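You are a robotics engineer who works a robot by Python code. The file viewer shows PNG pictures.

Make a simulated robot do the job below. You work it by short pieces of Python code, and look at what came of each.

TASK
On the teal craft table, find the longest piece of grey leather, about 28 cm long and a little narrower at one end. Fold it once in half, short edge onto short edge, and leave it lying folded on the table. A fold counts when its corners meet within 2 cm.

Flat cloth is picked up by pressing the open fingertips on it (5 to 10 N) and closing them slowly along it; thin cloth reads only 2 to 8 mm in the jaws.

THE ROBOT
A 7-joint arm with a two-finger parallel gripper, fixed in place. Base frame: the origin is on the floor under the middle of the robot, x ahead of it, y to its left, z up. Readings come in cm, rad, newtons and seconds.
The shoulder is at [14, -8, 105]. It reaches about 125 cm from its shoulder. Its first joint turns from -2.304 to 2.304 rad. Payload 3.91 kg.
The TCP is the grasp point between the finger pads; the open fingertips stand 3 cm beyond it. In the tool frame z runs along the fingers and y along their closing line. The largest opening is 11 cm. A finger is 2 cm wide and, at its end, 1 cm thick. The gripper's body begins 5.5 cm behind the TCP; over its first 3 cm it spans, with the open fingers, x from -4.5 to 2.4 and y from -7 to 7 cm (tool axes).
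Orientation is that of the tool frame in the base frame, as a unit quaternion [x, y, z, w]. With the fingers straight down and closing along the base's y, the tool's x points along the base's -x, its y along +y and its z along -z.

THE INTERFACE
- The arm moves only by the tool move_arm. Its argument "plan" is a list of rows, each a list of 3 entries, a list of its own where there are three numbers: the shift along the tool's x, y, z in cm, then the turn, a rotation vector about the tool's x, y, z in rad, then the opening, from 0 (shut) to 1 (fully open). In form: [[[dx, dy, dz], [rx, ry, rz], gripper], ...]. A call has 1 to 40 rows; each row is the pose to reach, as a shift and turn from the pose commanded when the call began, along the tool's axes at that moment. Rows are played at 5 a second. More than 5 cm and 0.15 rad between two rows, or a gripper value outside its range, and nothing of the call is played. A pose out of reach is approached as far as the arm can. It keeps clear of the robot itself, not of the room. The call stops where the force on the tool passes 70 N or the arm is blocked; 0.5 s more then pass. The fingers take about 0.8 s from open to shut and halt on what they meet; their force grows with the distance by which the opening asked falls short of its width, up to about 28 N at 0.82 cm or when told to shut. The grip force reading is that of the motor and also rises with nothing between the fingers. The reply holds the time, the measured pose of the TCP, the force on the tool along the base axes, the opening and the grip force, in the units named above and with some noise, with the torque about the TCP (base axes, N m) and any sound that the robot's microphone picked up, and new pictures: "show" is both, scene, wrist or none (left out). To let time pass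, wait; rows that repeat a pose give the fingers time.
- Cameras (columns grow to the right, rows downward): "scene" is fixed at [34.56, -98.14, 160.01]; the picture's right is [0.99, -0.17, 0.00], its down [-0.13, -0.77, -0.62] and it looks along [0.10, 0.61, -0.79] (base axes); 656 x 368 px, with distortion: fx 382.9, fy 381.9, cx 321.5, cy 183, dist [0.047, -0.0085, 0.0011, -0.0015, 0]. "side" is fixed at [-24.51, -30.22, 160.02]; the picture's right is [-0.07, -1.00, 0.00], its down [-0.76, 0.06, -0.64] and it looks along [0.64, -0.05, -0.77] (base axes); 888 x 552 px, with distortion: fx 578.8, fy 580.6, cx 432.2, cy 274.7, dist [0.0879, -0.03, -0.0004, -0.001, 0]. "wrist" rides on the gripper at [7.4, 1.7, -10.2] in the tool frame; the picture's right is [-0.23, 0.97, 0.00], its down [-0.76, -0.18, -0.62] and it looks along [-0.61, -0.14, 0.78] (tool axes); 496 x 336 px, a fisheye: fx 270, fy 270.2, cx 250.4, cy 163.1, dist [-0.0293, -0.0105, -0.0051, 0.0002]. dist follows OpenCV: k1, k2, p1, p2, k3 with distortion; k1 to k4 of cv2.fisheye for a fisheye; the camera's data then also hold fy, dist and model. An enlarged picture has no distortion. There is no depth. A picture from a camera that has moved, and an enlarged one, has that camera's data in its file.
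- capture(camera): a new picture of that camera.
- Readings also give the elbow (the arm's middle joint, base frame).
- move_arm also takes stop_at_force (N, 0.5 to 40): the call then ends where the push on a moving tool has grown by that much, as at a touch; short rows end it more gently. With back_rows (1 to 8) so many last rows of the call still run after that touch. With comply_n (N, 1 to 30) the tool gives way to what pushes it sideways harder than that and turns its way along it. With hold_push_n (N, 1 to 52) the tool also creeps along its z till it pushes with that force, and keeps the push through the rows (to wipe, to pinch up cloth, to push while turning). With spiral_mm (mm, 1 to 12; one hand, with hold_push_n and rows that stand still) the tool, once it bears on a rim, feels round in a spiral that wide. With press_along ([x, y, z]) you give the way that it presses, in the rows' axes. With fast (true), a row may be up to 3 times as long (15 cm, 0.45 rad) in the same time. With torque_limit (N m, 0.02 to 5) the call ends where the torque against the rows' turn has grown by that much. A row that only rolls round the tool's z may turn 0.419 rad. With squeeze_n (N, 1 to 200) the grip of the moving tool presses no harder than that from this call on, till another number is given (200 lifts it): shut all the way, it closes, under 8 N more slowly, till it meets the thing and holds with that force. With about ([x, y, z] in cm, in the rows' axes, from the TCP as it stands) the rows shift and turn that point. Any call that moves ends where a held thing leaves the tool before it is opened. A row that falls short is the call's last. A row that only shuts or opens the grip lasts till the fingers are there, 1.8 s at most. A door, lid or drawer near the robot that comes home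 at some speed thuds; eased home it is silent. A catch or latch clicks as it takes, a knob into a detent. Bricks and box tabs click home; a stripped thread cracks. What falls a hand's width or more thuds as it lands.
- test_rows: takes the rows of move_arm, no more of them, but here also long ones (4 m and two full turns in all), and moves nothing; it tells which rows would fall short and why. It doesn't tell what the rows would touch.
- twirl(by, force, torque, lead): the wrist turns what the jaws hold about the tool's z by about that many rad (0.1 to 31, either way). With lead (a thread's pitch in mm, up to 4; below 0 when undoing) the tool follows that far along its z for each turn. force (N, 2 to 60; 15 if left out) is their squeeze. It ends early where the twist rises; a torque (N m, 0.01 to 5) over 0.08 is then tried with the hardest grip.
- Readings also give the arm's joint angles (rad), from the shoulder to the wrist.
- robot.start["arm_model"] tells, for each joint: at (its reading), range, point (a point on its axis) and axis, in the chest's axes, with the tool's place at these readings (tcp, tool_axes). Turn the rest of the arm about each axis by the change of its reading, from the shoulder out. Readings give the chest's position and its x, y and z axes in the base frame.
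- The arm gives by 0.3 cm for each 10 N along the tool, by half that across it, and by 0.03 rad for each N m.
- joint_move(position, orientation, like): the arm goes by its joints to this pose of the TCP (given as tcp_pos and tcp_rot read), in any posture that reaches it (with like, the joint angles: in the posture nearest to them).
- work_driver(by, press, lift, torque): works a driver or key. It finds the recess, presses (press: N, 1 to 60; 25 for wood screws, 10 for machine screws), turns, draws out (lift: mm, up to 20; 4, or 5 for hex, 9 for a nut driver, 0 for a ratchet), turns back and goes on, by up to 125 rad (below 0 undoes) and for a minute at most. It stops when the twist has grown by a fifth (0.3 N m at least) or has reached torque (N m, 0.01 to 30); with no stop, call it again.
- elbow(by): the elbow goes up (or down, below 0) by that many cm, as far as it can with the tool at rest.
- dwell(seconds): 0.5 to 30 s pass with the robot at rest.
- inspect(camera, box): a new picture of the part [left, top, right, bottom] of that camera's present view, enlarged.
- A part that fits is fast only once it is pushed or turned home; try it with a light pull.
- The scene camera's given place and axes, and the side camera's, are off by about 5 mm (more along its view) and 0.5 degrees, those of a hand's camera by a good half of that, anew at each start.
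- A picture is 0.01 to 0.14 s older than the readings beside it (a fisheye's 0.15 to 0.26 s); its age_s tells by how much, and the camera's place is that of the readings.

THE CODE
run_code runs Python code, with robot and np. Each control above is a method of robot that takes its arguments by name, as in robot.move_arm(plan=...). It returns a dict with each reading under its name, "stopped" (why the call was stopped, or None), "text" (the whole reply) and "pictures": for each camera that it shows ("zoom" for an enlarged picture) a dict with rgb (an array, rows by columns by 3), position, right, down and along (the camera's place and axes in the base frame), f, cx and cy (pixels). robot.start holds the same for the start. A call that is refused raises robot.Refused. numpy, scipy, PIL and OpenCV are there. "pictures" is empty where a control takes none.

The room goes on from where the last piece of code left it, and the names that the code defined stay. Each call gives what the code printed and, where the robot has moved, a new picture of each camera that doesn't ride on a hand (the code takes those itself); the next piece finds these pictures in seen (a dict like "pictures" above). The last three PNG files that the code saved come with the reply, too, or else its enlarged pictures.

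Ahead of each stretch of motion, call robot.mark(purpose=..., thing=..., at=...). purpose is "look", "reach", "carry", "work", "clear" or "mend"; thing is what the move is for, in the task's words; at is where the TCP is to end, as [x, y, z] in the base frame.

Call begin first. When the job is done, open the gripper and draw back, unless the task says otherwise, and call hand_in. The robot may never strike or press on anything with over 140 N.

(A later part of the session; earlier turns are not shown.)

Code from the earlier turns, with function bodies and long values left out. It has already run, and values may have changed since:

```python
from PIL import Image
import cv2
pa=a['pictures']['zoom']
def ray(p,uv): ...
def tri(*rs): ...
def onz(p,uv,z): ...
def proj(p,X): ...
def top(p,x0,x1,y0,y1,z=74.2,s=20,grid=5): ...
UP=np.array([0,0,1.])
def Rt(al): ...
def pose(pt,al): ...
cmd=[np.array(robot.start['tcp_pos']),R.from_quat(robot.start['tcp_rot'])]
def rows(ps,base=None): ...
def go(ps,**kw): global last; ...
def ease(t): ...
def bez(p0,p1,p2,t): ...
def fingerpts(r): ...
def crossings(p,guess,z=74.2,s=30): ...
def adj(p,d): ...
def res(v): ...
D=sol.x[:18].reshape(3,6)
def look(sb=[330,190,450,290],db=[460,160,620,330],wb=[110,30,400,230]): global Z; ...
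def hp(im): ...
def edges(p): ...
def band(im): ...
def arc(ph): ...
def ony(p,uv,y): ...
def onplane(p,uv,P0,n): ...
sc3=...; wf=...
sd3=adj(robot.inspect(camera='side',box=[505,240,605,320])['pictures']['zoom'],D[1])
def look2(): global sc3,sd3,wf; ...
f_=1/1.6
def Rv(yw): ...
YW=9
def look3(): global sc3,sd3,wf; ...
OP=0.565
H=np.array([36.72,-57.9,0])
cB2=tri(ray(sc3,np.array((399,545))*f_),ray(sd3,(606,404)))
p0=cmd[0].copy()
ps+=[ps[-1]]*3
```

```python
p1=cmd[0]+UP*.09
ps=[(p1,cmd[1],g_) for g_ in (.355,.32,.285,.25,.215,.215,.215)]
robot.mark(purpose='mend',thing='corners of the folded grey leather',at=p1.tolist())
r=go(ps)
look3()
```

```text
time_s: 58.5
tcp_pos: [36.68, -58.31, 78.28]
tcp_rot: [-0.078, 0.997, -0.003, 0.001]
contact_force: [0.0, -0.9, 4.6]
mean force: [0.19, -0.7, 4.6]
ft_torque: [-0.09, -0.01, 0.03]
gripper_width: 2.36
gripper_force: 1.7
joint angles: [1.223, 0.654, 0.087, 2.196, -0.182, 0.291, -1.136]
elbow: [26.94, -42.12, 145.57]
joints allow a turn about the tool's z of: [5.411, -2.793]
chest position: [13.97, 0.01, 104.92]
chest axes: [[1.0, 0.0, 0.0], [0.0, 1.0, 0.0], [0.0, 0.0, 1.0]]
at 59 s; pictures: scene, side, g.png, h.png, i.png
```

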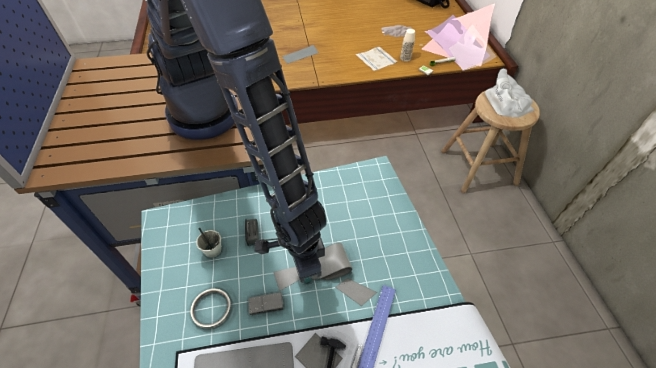

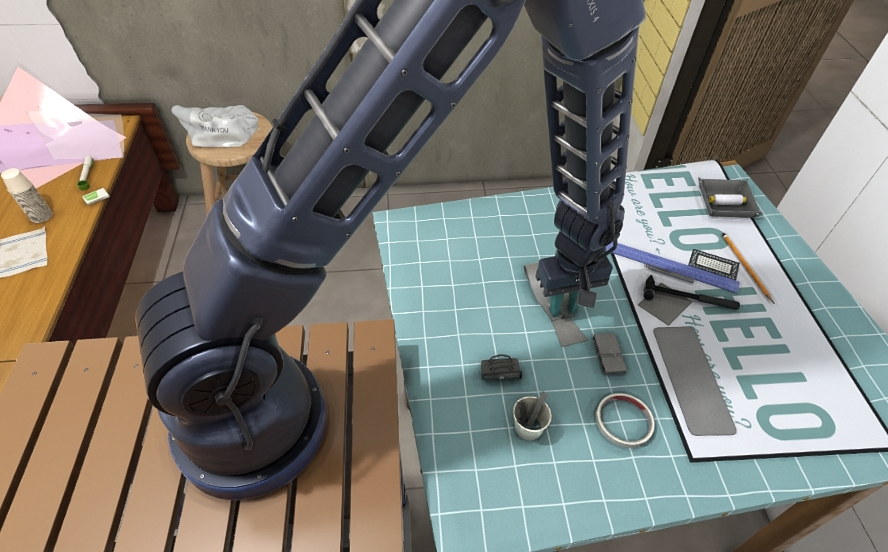

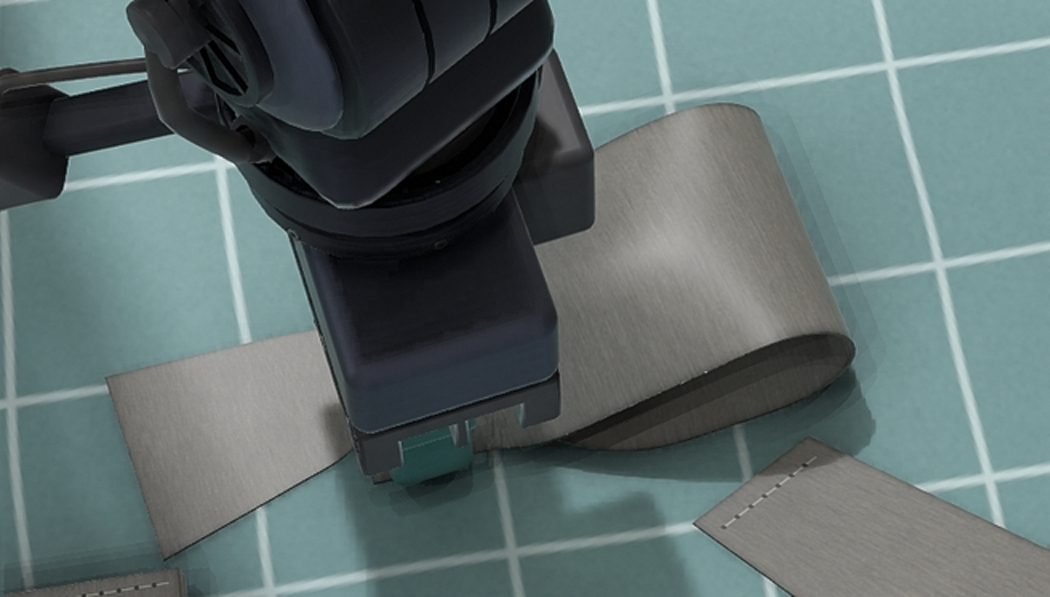

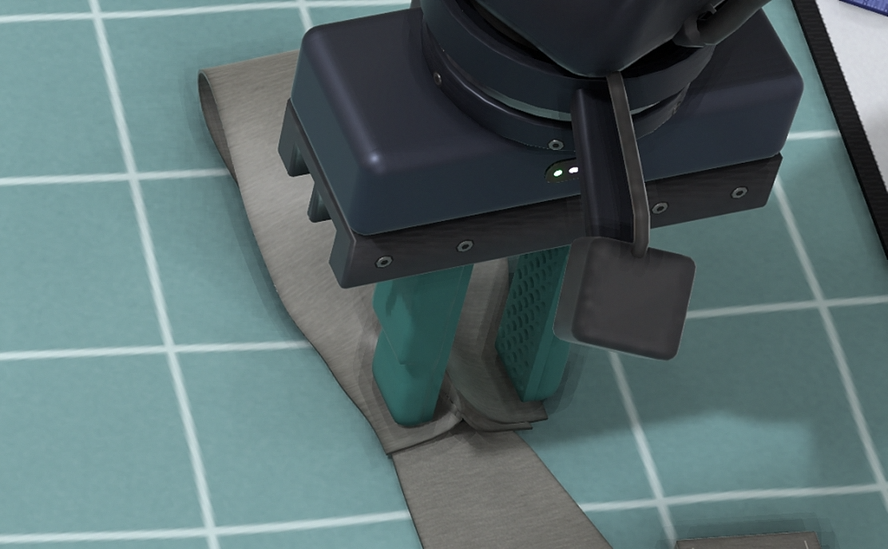

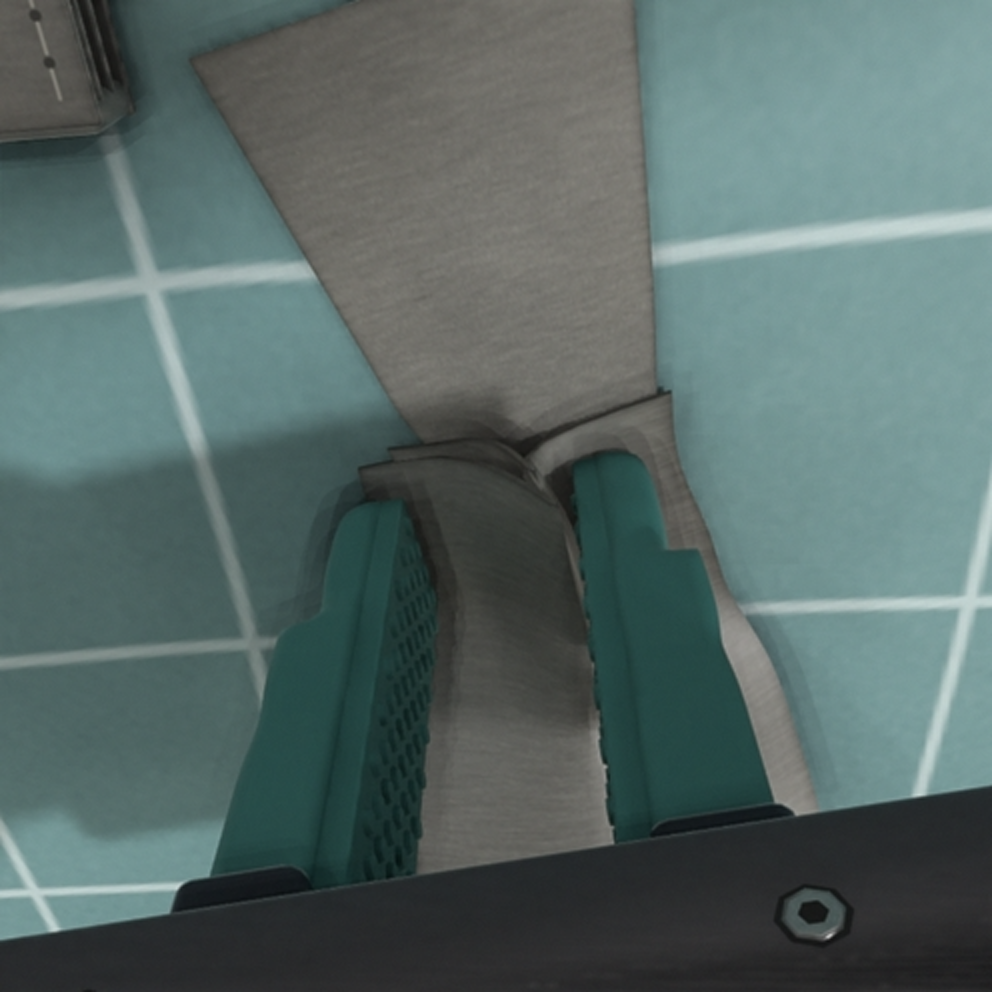

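```python
p1=cmd[0].copy()
ps=[(p1,cmd[1],g_) for g_ in (.27,.33,.39,.44)]+[(p1+UP*z,cmd[1],.44) for z in (.2,.5,1.0,1.7,2.5,3.1,3.4)]
robot.mark(purpose='mend',thing='corners of the folded grey leather',at=ps[-1][0].tolist())
r=go(ps)
look3()
```

```text
time_s: 61.8
tcp_pos: [36.71, -58.24, 81.58]
tcp_rot: [-0.078, 0.997, -0.002, 0.001]
contact_force: [-0.4, -0.4, 0.0]
ft_torque: [0.0, 0.0, 0.01]
gripper_width: 4.85
gripper_force: 0.0
joint angles: [1.239, 0.593, 0.108, 2.201, -0.173, 0.349, -1.145]
elbow: [25.27, -39.64, 147.2]
joints allow a turn about the tool's z of: [5.411, -2.793]
chest position: [13.97, 0.0, 104.92]
chest axes: [[1.0, 0.0, 0.0], [0.0, 1.0, 0.0001], [0.0, -0.0001, 1.0]]
at 62 s; pictures: scene, side, g.png, h.png, i.png
```

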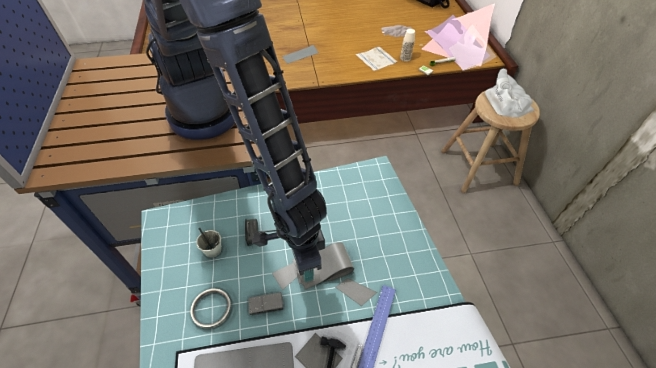

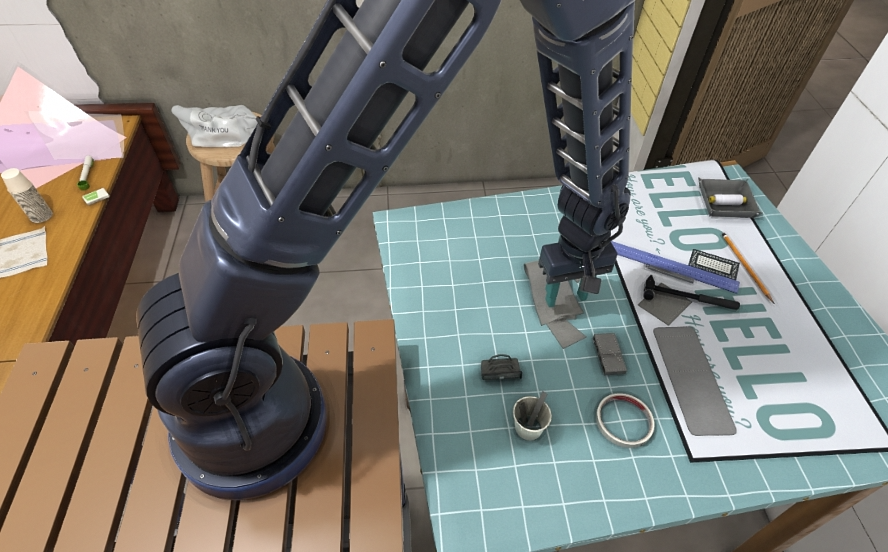

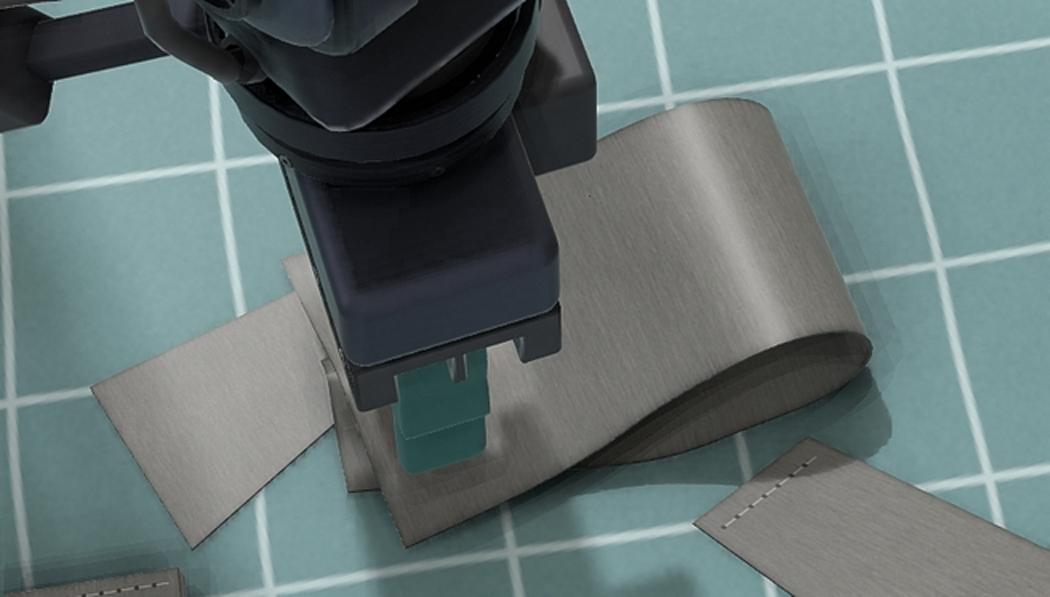

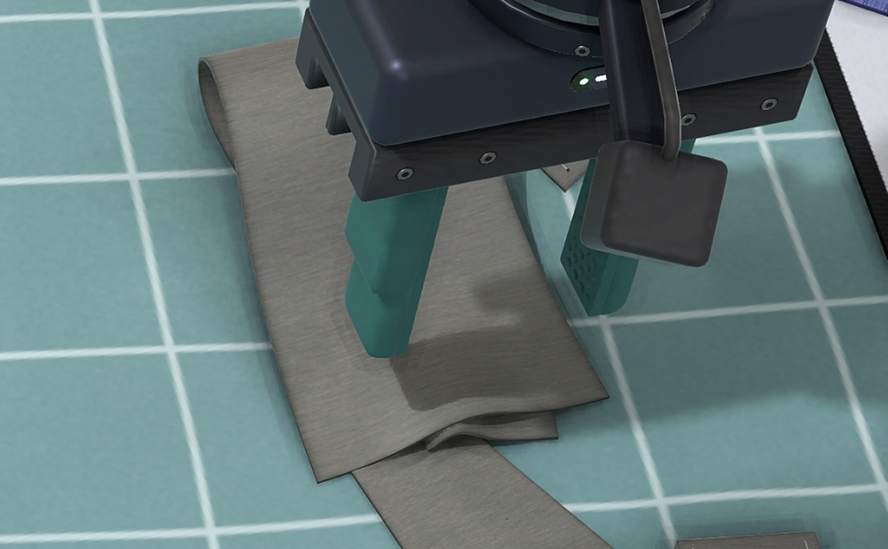

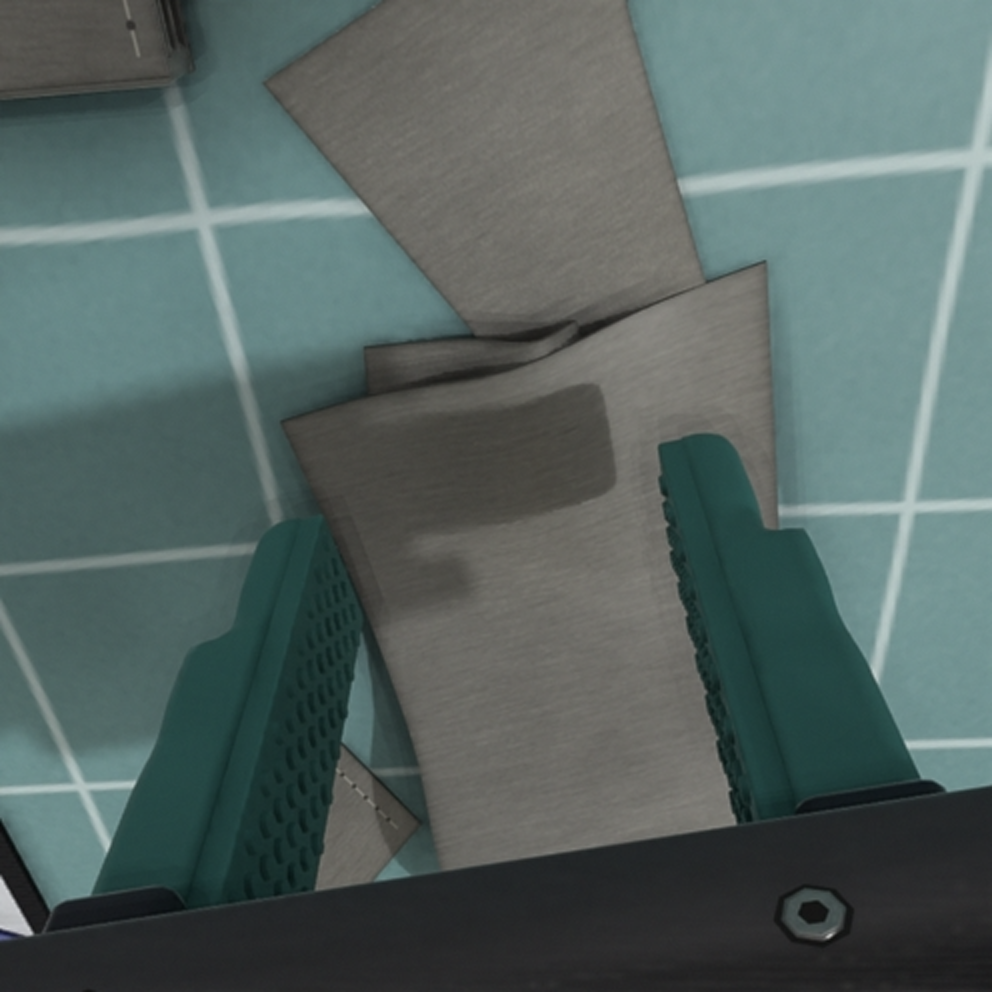

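```python
def T2(us,ud): 
    X,e=tri(ray(sc3,np.array(us)*f_),ray(sd3,ud)); return X
K={'wA':T2((281,260),(318,483)),'wB':T2((406,548),(609,398)),'nA':T2((321,360),(428,450)),'nB':T2((348,491),(557,438))}
for k,v in K.items(): print(k,v.round(2))
for a_,b_ in (('wA','nA'),('wB','nB'),('wA','wB'),('nA','nB')):
    d_=K[a_]-K[b_]; print(a_,b_,d_.round(2),np.linalg.norm(d_).round(2))
s1n,s2n=onz(sc3,np.array((90,387))*f_,75),onz(sc3,np.array((193,549))*f_,75)
s1o,s2o=onz(adj(pa,D[0]),(100,184),75),onz(adj(pa,D[0]),(117,242),75)
ang=lambda v:np.degrees(np.arctan2(v[1],v[0]))
print('scrap',s1o.round(1),s1n.round(1),s2o.round(1),s2n.round(1),ang(s2n-s1n)-ang(s2o-s1o))
Image.fromarray(np.vstack([top(sd3,28,54,-66,-50,z=75.1,s=36,grid=2),top(sc3,28,54,-66,-50,z=75.1,s=36,grid=2)])).save('t.png')
z1=robot.inspect(camera='wrist',box=[195,70,320,135])['pictures']['zoom']; Image.fromarray(cv2.resize(z1['rgb'],None,fx=2,fy=2,interpolation=cv2.INTER_CUBIC)).save('i.png')
```

```text
wA [ 33.94 -54.06  74.91]
wB [ 36.08 -62.26  74.92]
nA [ 34.63 -57.08  75.1 ]
nB [ 34.87 -60.58  74.95]
wA nA [-0.69  3.02 -0.19] 3.1
wB nB [ 1.21 -1.68 -0.03] 2.07
wA wB [-2.14  8.2  -0.01] 8.47
nA nB [-0.24  3.5   0.16] 3.51
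scrap [ 29.  -54.5  75. ] [ 28.8 -56.8  75. ] [ 29.9 -59.5  75. ] [ 30.9 -61.5  75. ] 14.662934153226374
at 62 s; pictures: t.png, i.png
```

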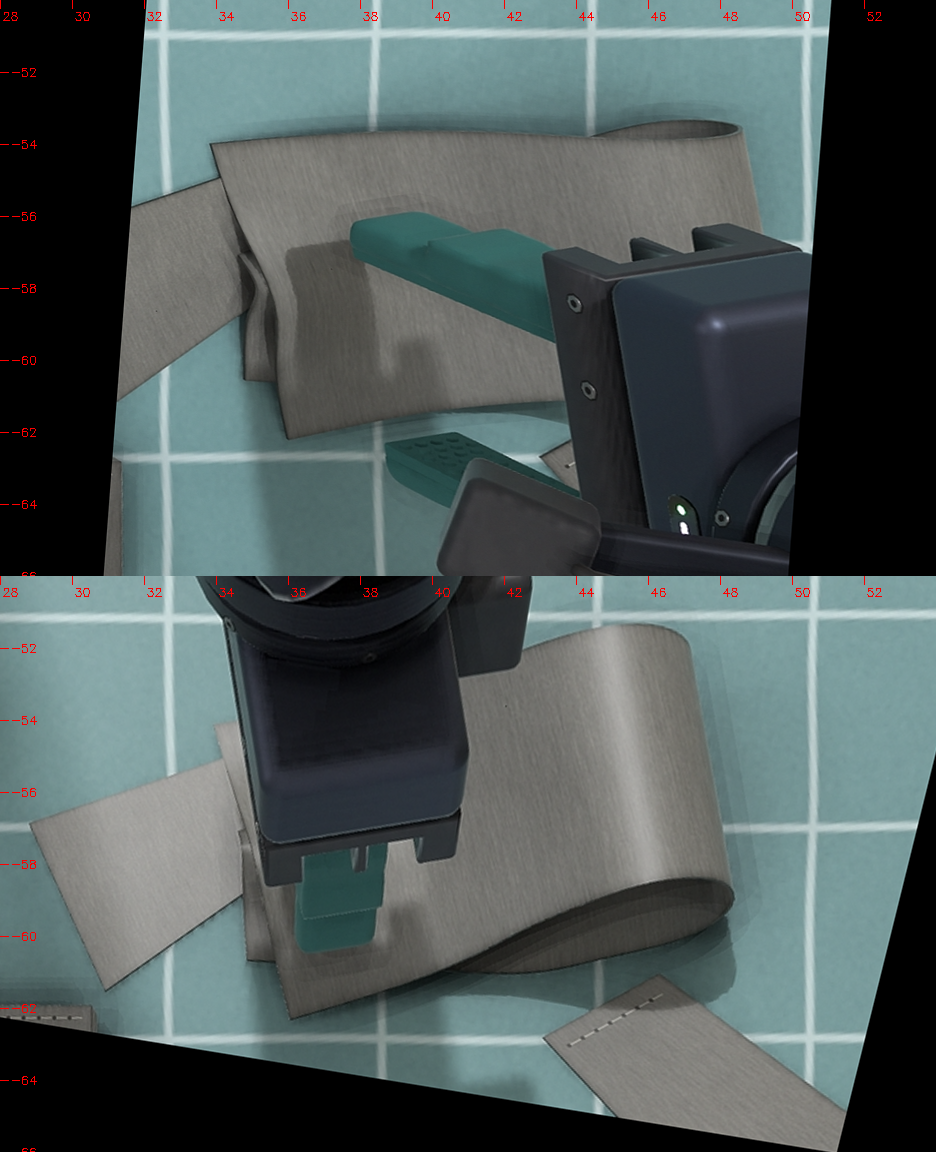

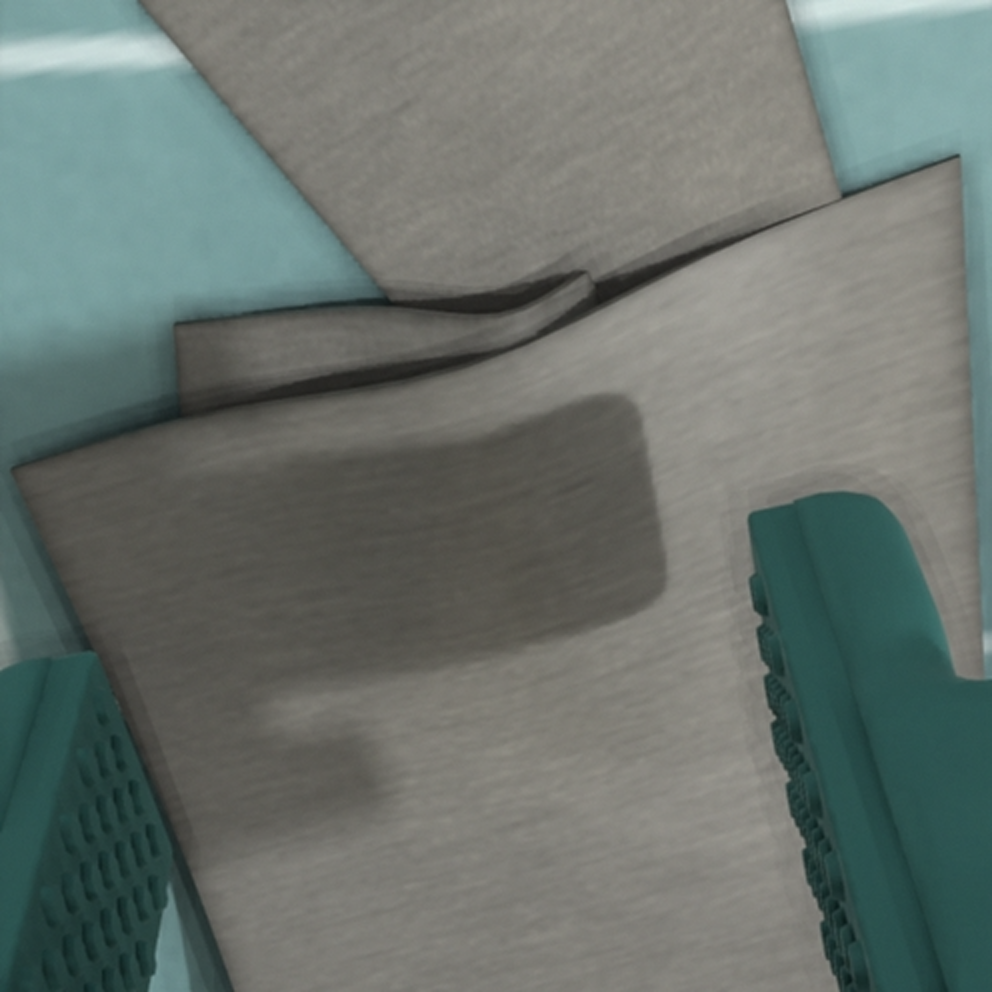

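```python
za=adj(robot.inspect(camera='side',box=[552,308,580,326])['pictures']['zoom'],D[1]); Image.fromarray(za['rgb']).save('h.png')
zb=adj(robot.inspect(camera='scene',box=[288,262,312,288])['pictures']['zoom'],D[0]); Image.fromarray(cv2.resize(zb['rgb'],None,fx=2,fy=2,interpolation=cv2.INTER_CUBIC)).save('g.png')
# offset the wrist zoom so that nB matches, then intersect with the vertical plane of the narrow edge
zz=dict(z1); o,d=ray(zz,(175/2,323/2)); X=o+d*(K['nB'][2]-o[2])/d[2]; zz['position']=np.array(zz['position'])+K['nB']-X
for u in [(175,323),(250,314),(320,305),(390,301),(440,306),(480,312),(510,311),(540,297),(565,281),(587,271)]:
    o,d=ray(zz,np.array(u)/2); print(u,[(o+d*(x-o[0])/d[0]).round(2) for x in (34.65,34.87)])
```

```text
(175, 323) [array([ 34.65, -60.48,  75.55]), array([ 34.87, -60.58,  74.95])]
(250, 314) [array([ 34.65, -59.87,  75.46]), array([ 34.87, -59.94,  74.86])]
(320, 305) [array([ 34.65, -59.29,  75.37]), array([ 34.87, -59.34,  74.77])]
(390, 301) [array([ 34.65, -58.71,  75.39]), array([ 34.87, -58.74,  74.79])]
(440, 306) [array([ 34.65, -58.3 ,  75.59]), array([ 34.87, -58.31,  74.99])]
(480, 312) [array([ 34.65, -57.97,  75.78]), array([ 34.87, -57.98,  75.19])]
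(510, 311) [array([ 34.65, -57.73,  75.81]), array([ 34.87, -57.73,  75.22])]
(540, 297) [array([ 34.65, -57.48,  75.54]), array([ 34.87, -57.47,  74.95])]
(565, 281) [array([ 34.65, -57.26,  75.22]), array([ 34.87, -57.24,  74.61])]
(587, 271) [array([ 34.65, -57.07,  75.03]), array([ 34.87, -57.04,  74.41])]
at 62 s; pictures: h.png, g.png
```

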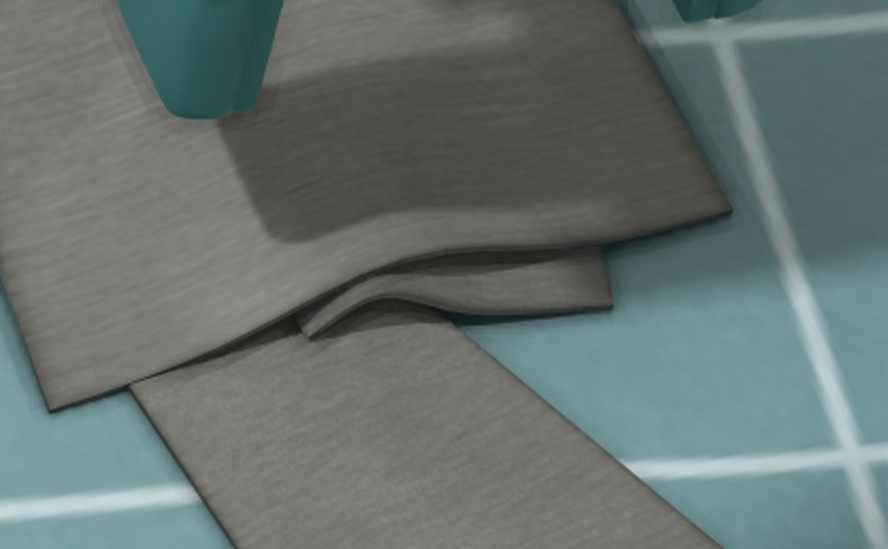

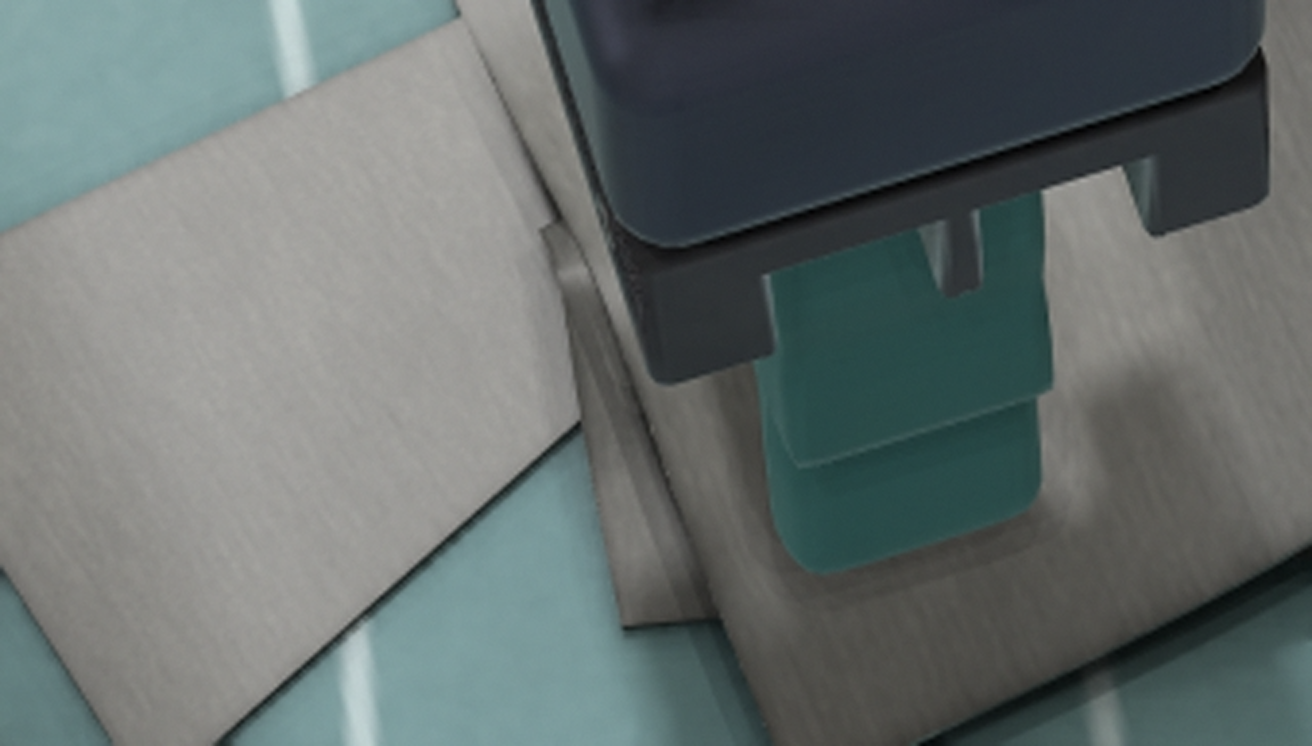

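```python
YW=11; H=np.array([37.0,-57.85,0]); p0=cmd[0].copy()
ps=[]
for z,g_,t in ((81.3,.6,.3),(81.0,.75,.6),(80.5,.87,.9),(79.9,.87,1),(79.2,.87,1),(78.6,.87,1),(78.2,.87,1),(77.98,.87,1),(77.87,.87,1),(77.87,.87,1),(77.87,.87,1)):
    p=p0+(H-p0)*t; p[2]=z; ps.append((p,Rv(9+2*t),g_))
robot.mark(purpose='mend',thing='wide end of the folded grey leather',at=[36.72,-58.5,77.9])
r=go(ps)
fz=r['mean force'][2]
dz=float(np.clip((4.5-fz)*0.03,-.1,.15)) if not 3<fz<7 else 0
p0=cmd[0]-UP*dz; gs_=np.linspace(.87,.5,11)[1:]
ps=[(p0,cmd[1],.87)] if dz else []
ps+=[(p0+np.array([-.28,-.65,0])*(k+1)/10,cmd[1],g_) for k,g_ in enumerate(gs_)]
ps+=[ps[-1]]
r=go(ps)
look3()
```

```text
time_s: 64.0
tcp_pos: [37.09, -57.75, 78.01]
tcp_rot: [-0.093, 0.996, -0.002, 0.002]
contact_force: [-0.3, 1.2, -0.9]
mean force: [0.22, -0.39, 0.0]
ft_torque: [0.0, 0.03, -0.02]
gripper_width: 9.51
gripper_force: 0.0
joint angles: [1.218, 0.656, 0.093, 2.203, -0.195, 0.286, -1.145]
elbow: [26.92, -42.2, 144.91]
joints allow a turn about the tool's z of: [5.411, -2.793]
chest position: [13.97, 0.0, 104.92]
chest axes: [[1.0, 0.0, 0.0], [0.0, 1.0, 0.0001], [0.0, -0.0001, 1.0]]
time_s: 66.1
tcp_pos: [36.95, -58.02, 77.94]
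tcp_rot: [-0.092, 0.996, 0.0, 0.0]
contact_force: [-0.6, -1.2, -0.9]
ft_torque: [-0.02, 0.01, 0.01]
gripper_width: 7.44
gripper_force: 0.1
joint angles: [1.222, 0.658, 0.093, 2.199, -0.195, 0.291, -1.145]
elbow: [26.88, -42.43, 145.37]
joints allow a turn about the tool's z of: [5.411, -2.793]
chest position: [13.98, -0.01, 104.92]
chest axes: [[1.0, 0.0, -0.0001], [0.0, 1.0, 0.0002], [0.0001, -0.0002, 1.0]]
stops so far: 1, the hardest at 113 N
stopped in row 6: the force on the tool passed its limit at 113 N (the readings are from after the stop); the commanded pose is now the measured one
at 66 s; hardest force stop 113 N; pictures: scene, side, g.png, h.png, i.png
```

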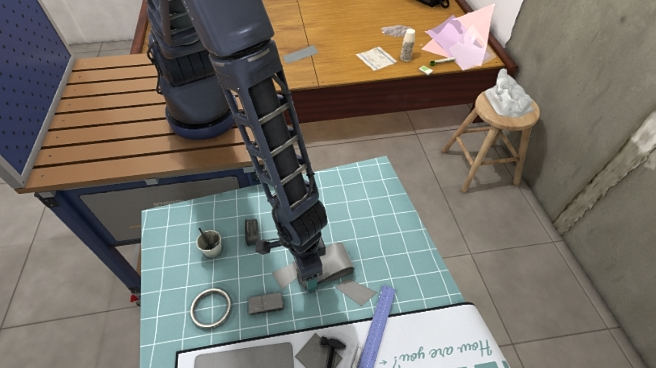

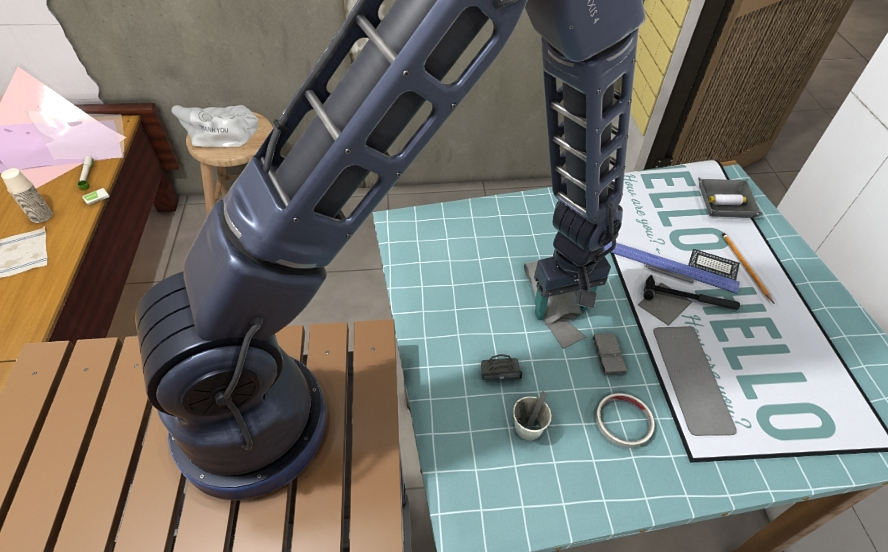

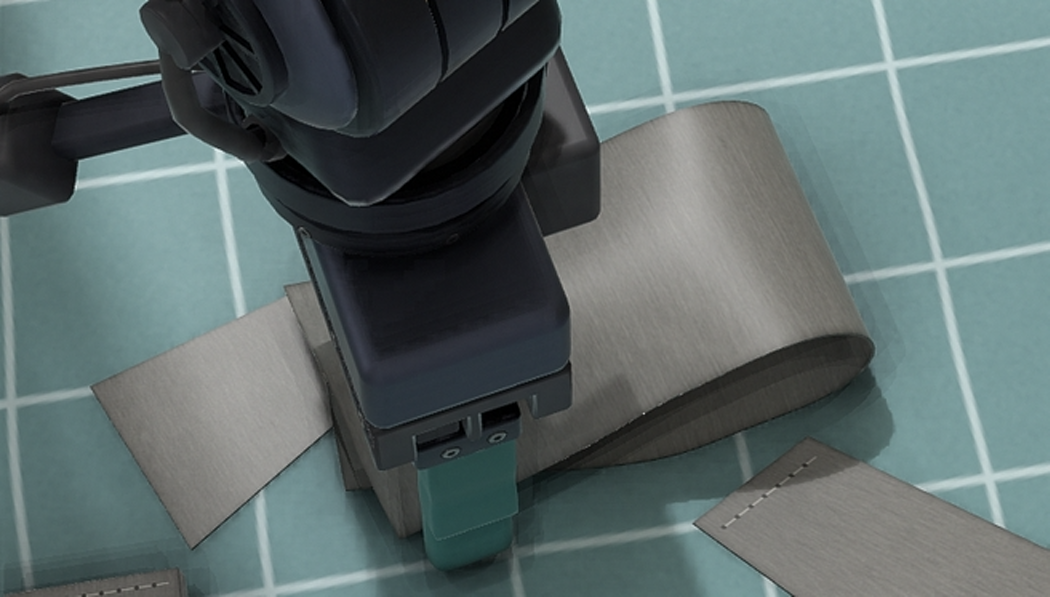

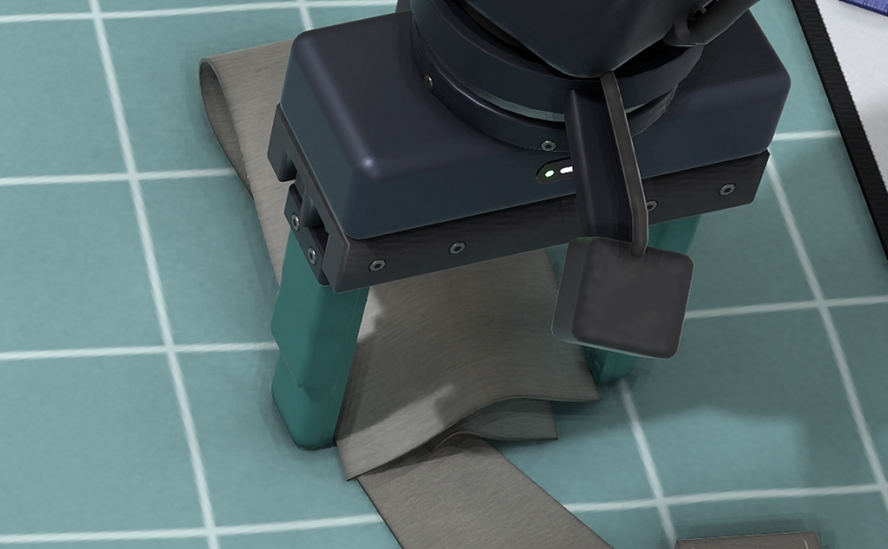

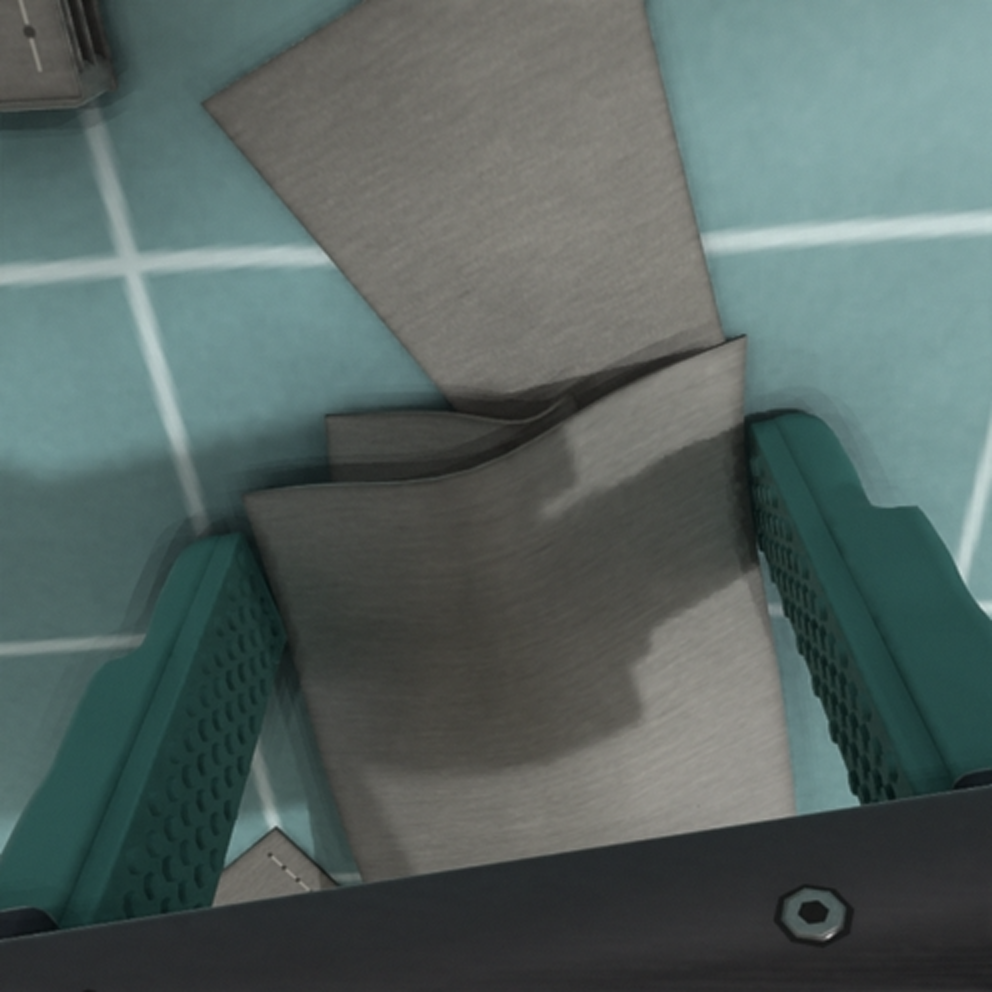

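```python
cmd[1]=cmd[1]; g0=float(gs_[4]); p0=cmd[0].copy()
ps=[(np.r_[p0[:2],z],Rv(YW),g0) for z in (78.15,78.27,78.27,78.27)]
robot.mark(purpose='mend',thing='wide end of the folded grey leather',at=ps[-1][0].tolist())
r=go(ps)
look3()
```

```text
time_s: 67.0
tcp_pos: [36.87, -57.9, 78.36]
tcp_rot: [-0.098, 0.995, 0.0, 0.0]
contact_force: [0.0, 0.3, 1.0]
mean force: [-0.32, 0.07, 0.12]
ft_torque: [0.02, -0.01, 0.01]
gripper_width: 7.47
gripper_force: 0.1
joint angles: [1.223, 0.651, 0.096, 2.199, -0.199, 0.297, -1.152]
elbow: [26.67, -42.15, 145.18]
joints allow a turn about the tool's z of: [5.411, -2.793]
chest position: [13.97, 0.0, 104.92]
chest axes: [[1.0, 0.0, 0.0], [0.0, 1.0, 0.0001], [0.0, -0.0001, 1.0]]
stops so far: 1, the hardest at 113 N
at 67 s; pictures: scene, side, g.png, h.png, i.png
```

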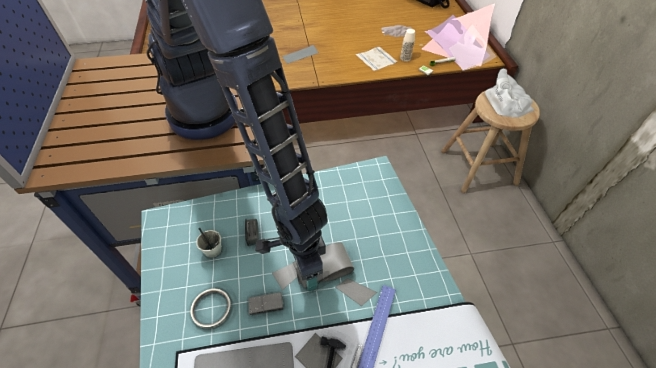

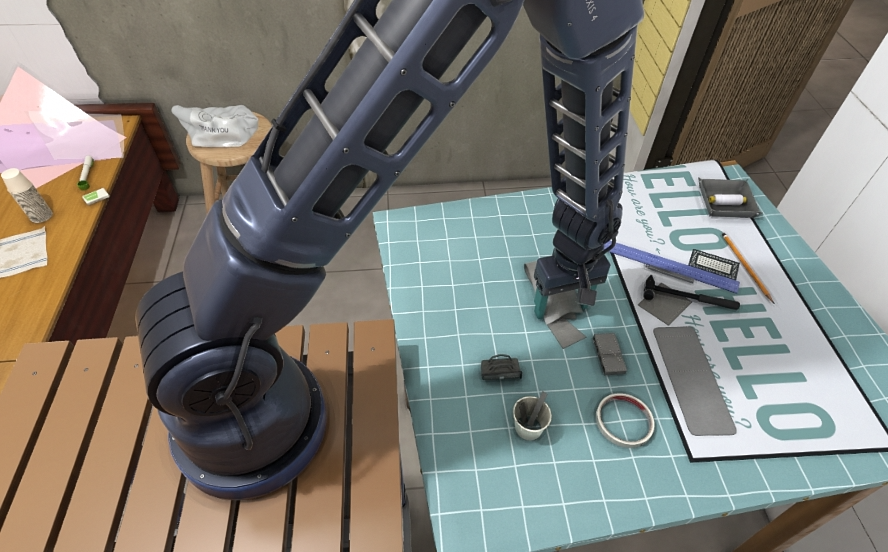

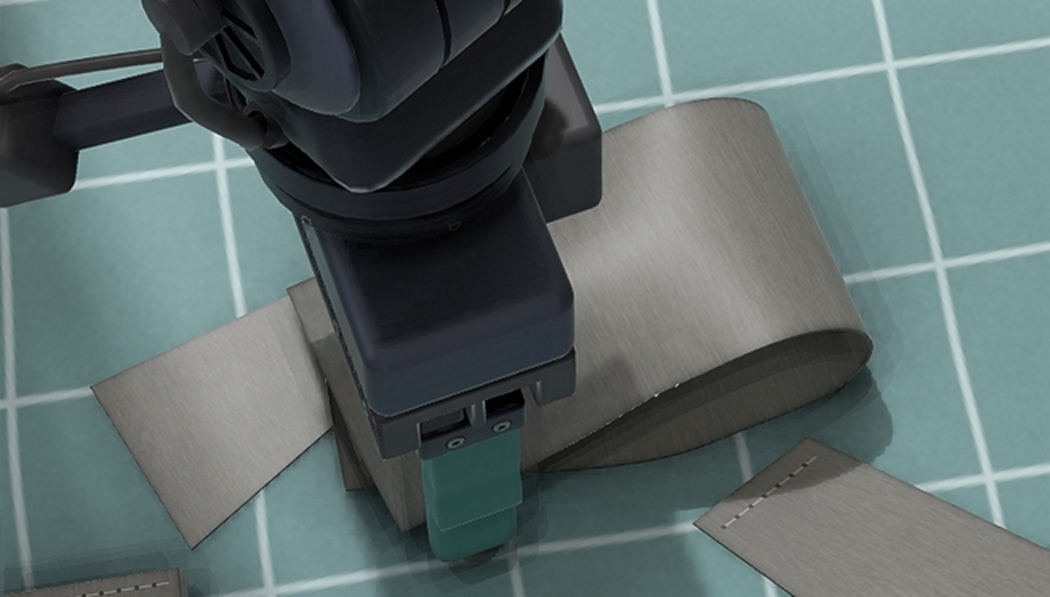

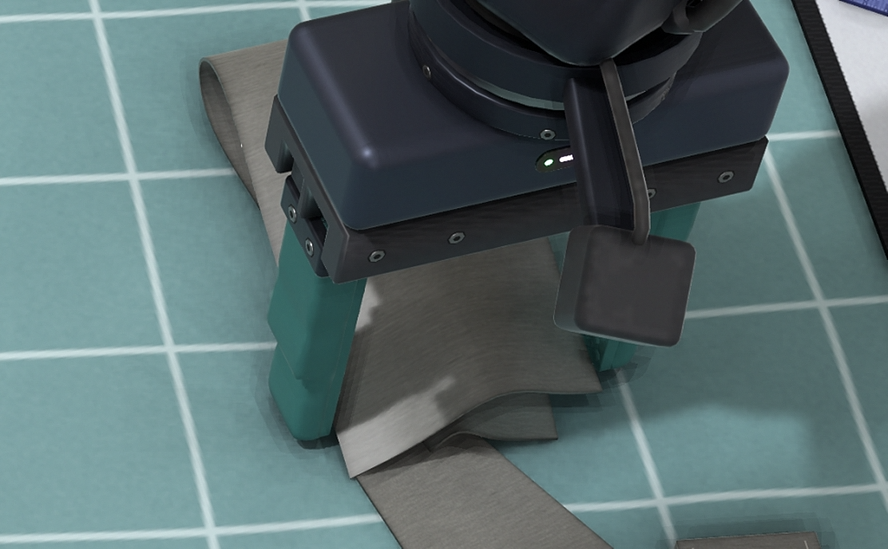

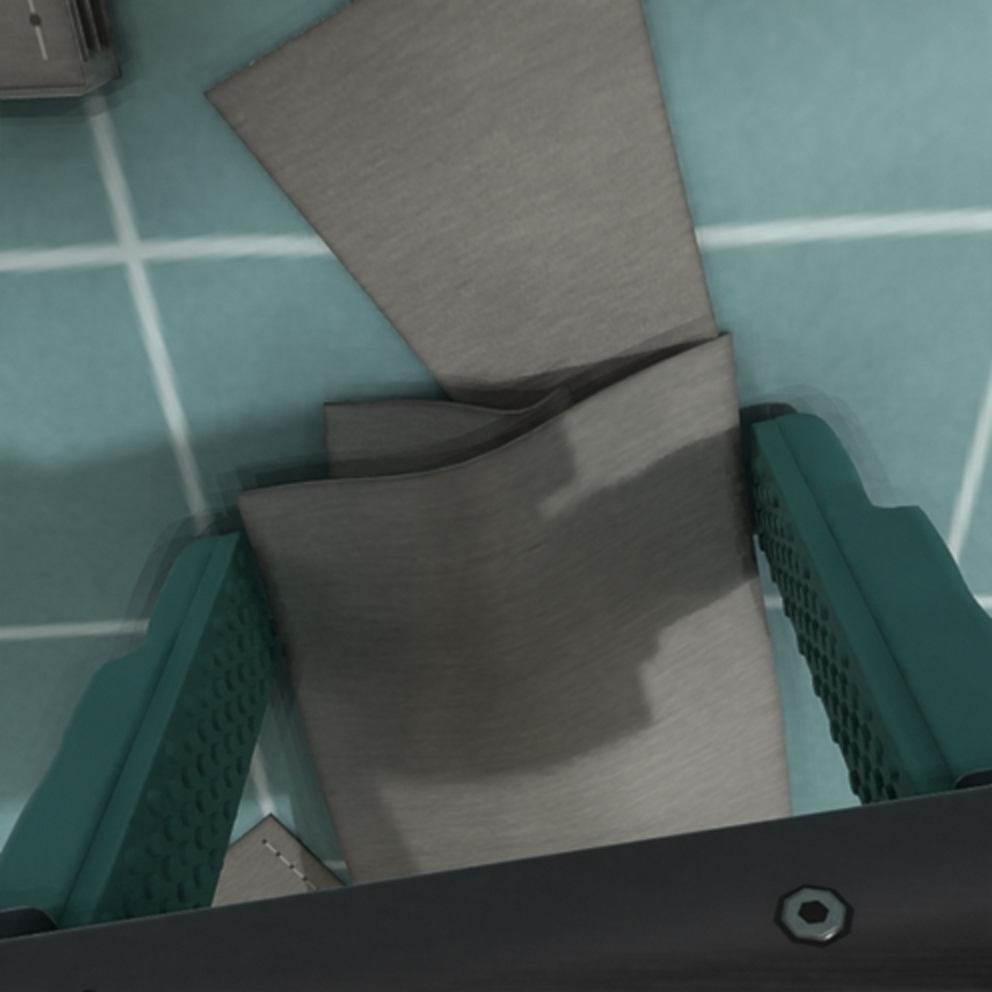

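```python
def gaps(K):
    for k,v in K.items(): print(k,v.round(2))
    for a_,b_ in (('wA','nA'),('wB','nB'),('wA','wB'),('nA','nB')):
        d_=K[a_]-K[b_]; print(a_,b_,d_.round(2),np.linalg.norm(d_).round(2))
K={'wA':T2((287,289),(352,478)),'wB':T2((402,531),(599,392)),'nA':K['nA'],'nB':T2((346,491),(557,438))}
gaps(K)
```

```text
wA [ 33.99 -54.94  74.99]
wB [ 36.05 -61.93  75.24]
nA [ 34.63 -57.08  75.1 ]
nB [ 34.83 -60.57  74.98]
wA nA [-0.64  2.13 -0.12] 2.23
wB nB [ 1.22 -1.36  0.26] 1.84
wA wB [-2.05  6.99 -0.25] 7.29
nA nB [-0.2   3.5   0.12] 3.51
at 67 s; pictures: none, as the robot has not moved
```

```python
p0=cmd[0].copy(); pT=np.array([36.65,-58.6,78.18])
ps=[(p0+(pT-p0)*(k+1)/3,Rv(YW),g_) for k,g_ in enumerate((.65,.615,.578))]
ps+=[ps[-1]]*3
robot.mark(purpose='mend',thing='wide end of the folded grey leather',at=pT.tolist())
r=go(ps,stop_at_force=10)
look3()
```

```text
time_s: 68.4
tcp_pos: [36.59, -58.5, 78.3]
tcp_rot: [-0.098, 0.995, 0.0, 0.0]
contact_force: [1.1, -1.0, 0.6]
mean force: [0.24, -0.08, 0.0]
ft_torque: [0.0, -0.04, -0.01]
gripper_width: 6.31
gripper_force: 0.0
joint angles: [1.236, 0.656, 0.098, 2.189, -0.201, 0.304, -1.161]
elbow: [26.31, -42.68, 144.92]
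joints allow a turn about the tool's z of: [5.411, -2.793]
chest position: [13.97, 0.0, 104.92]
chest axes: [[1.0, 0.0, 0.0], [0.0, 1.0, 0.0001], [0.0, -0.0001, 1.0]]
stops so far: 1, the hardest at 113 N
at 68 s; pictures: scene, side, g.png, h.png, i.png
```

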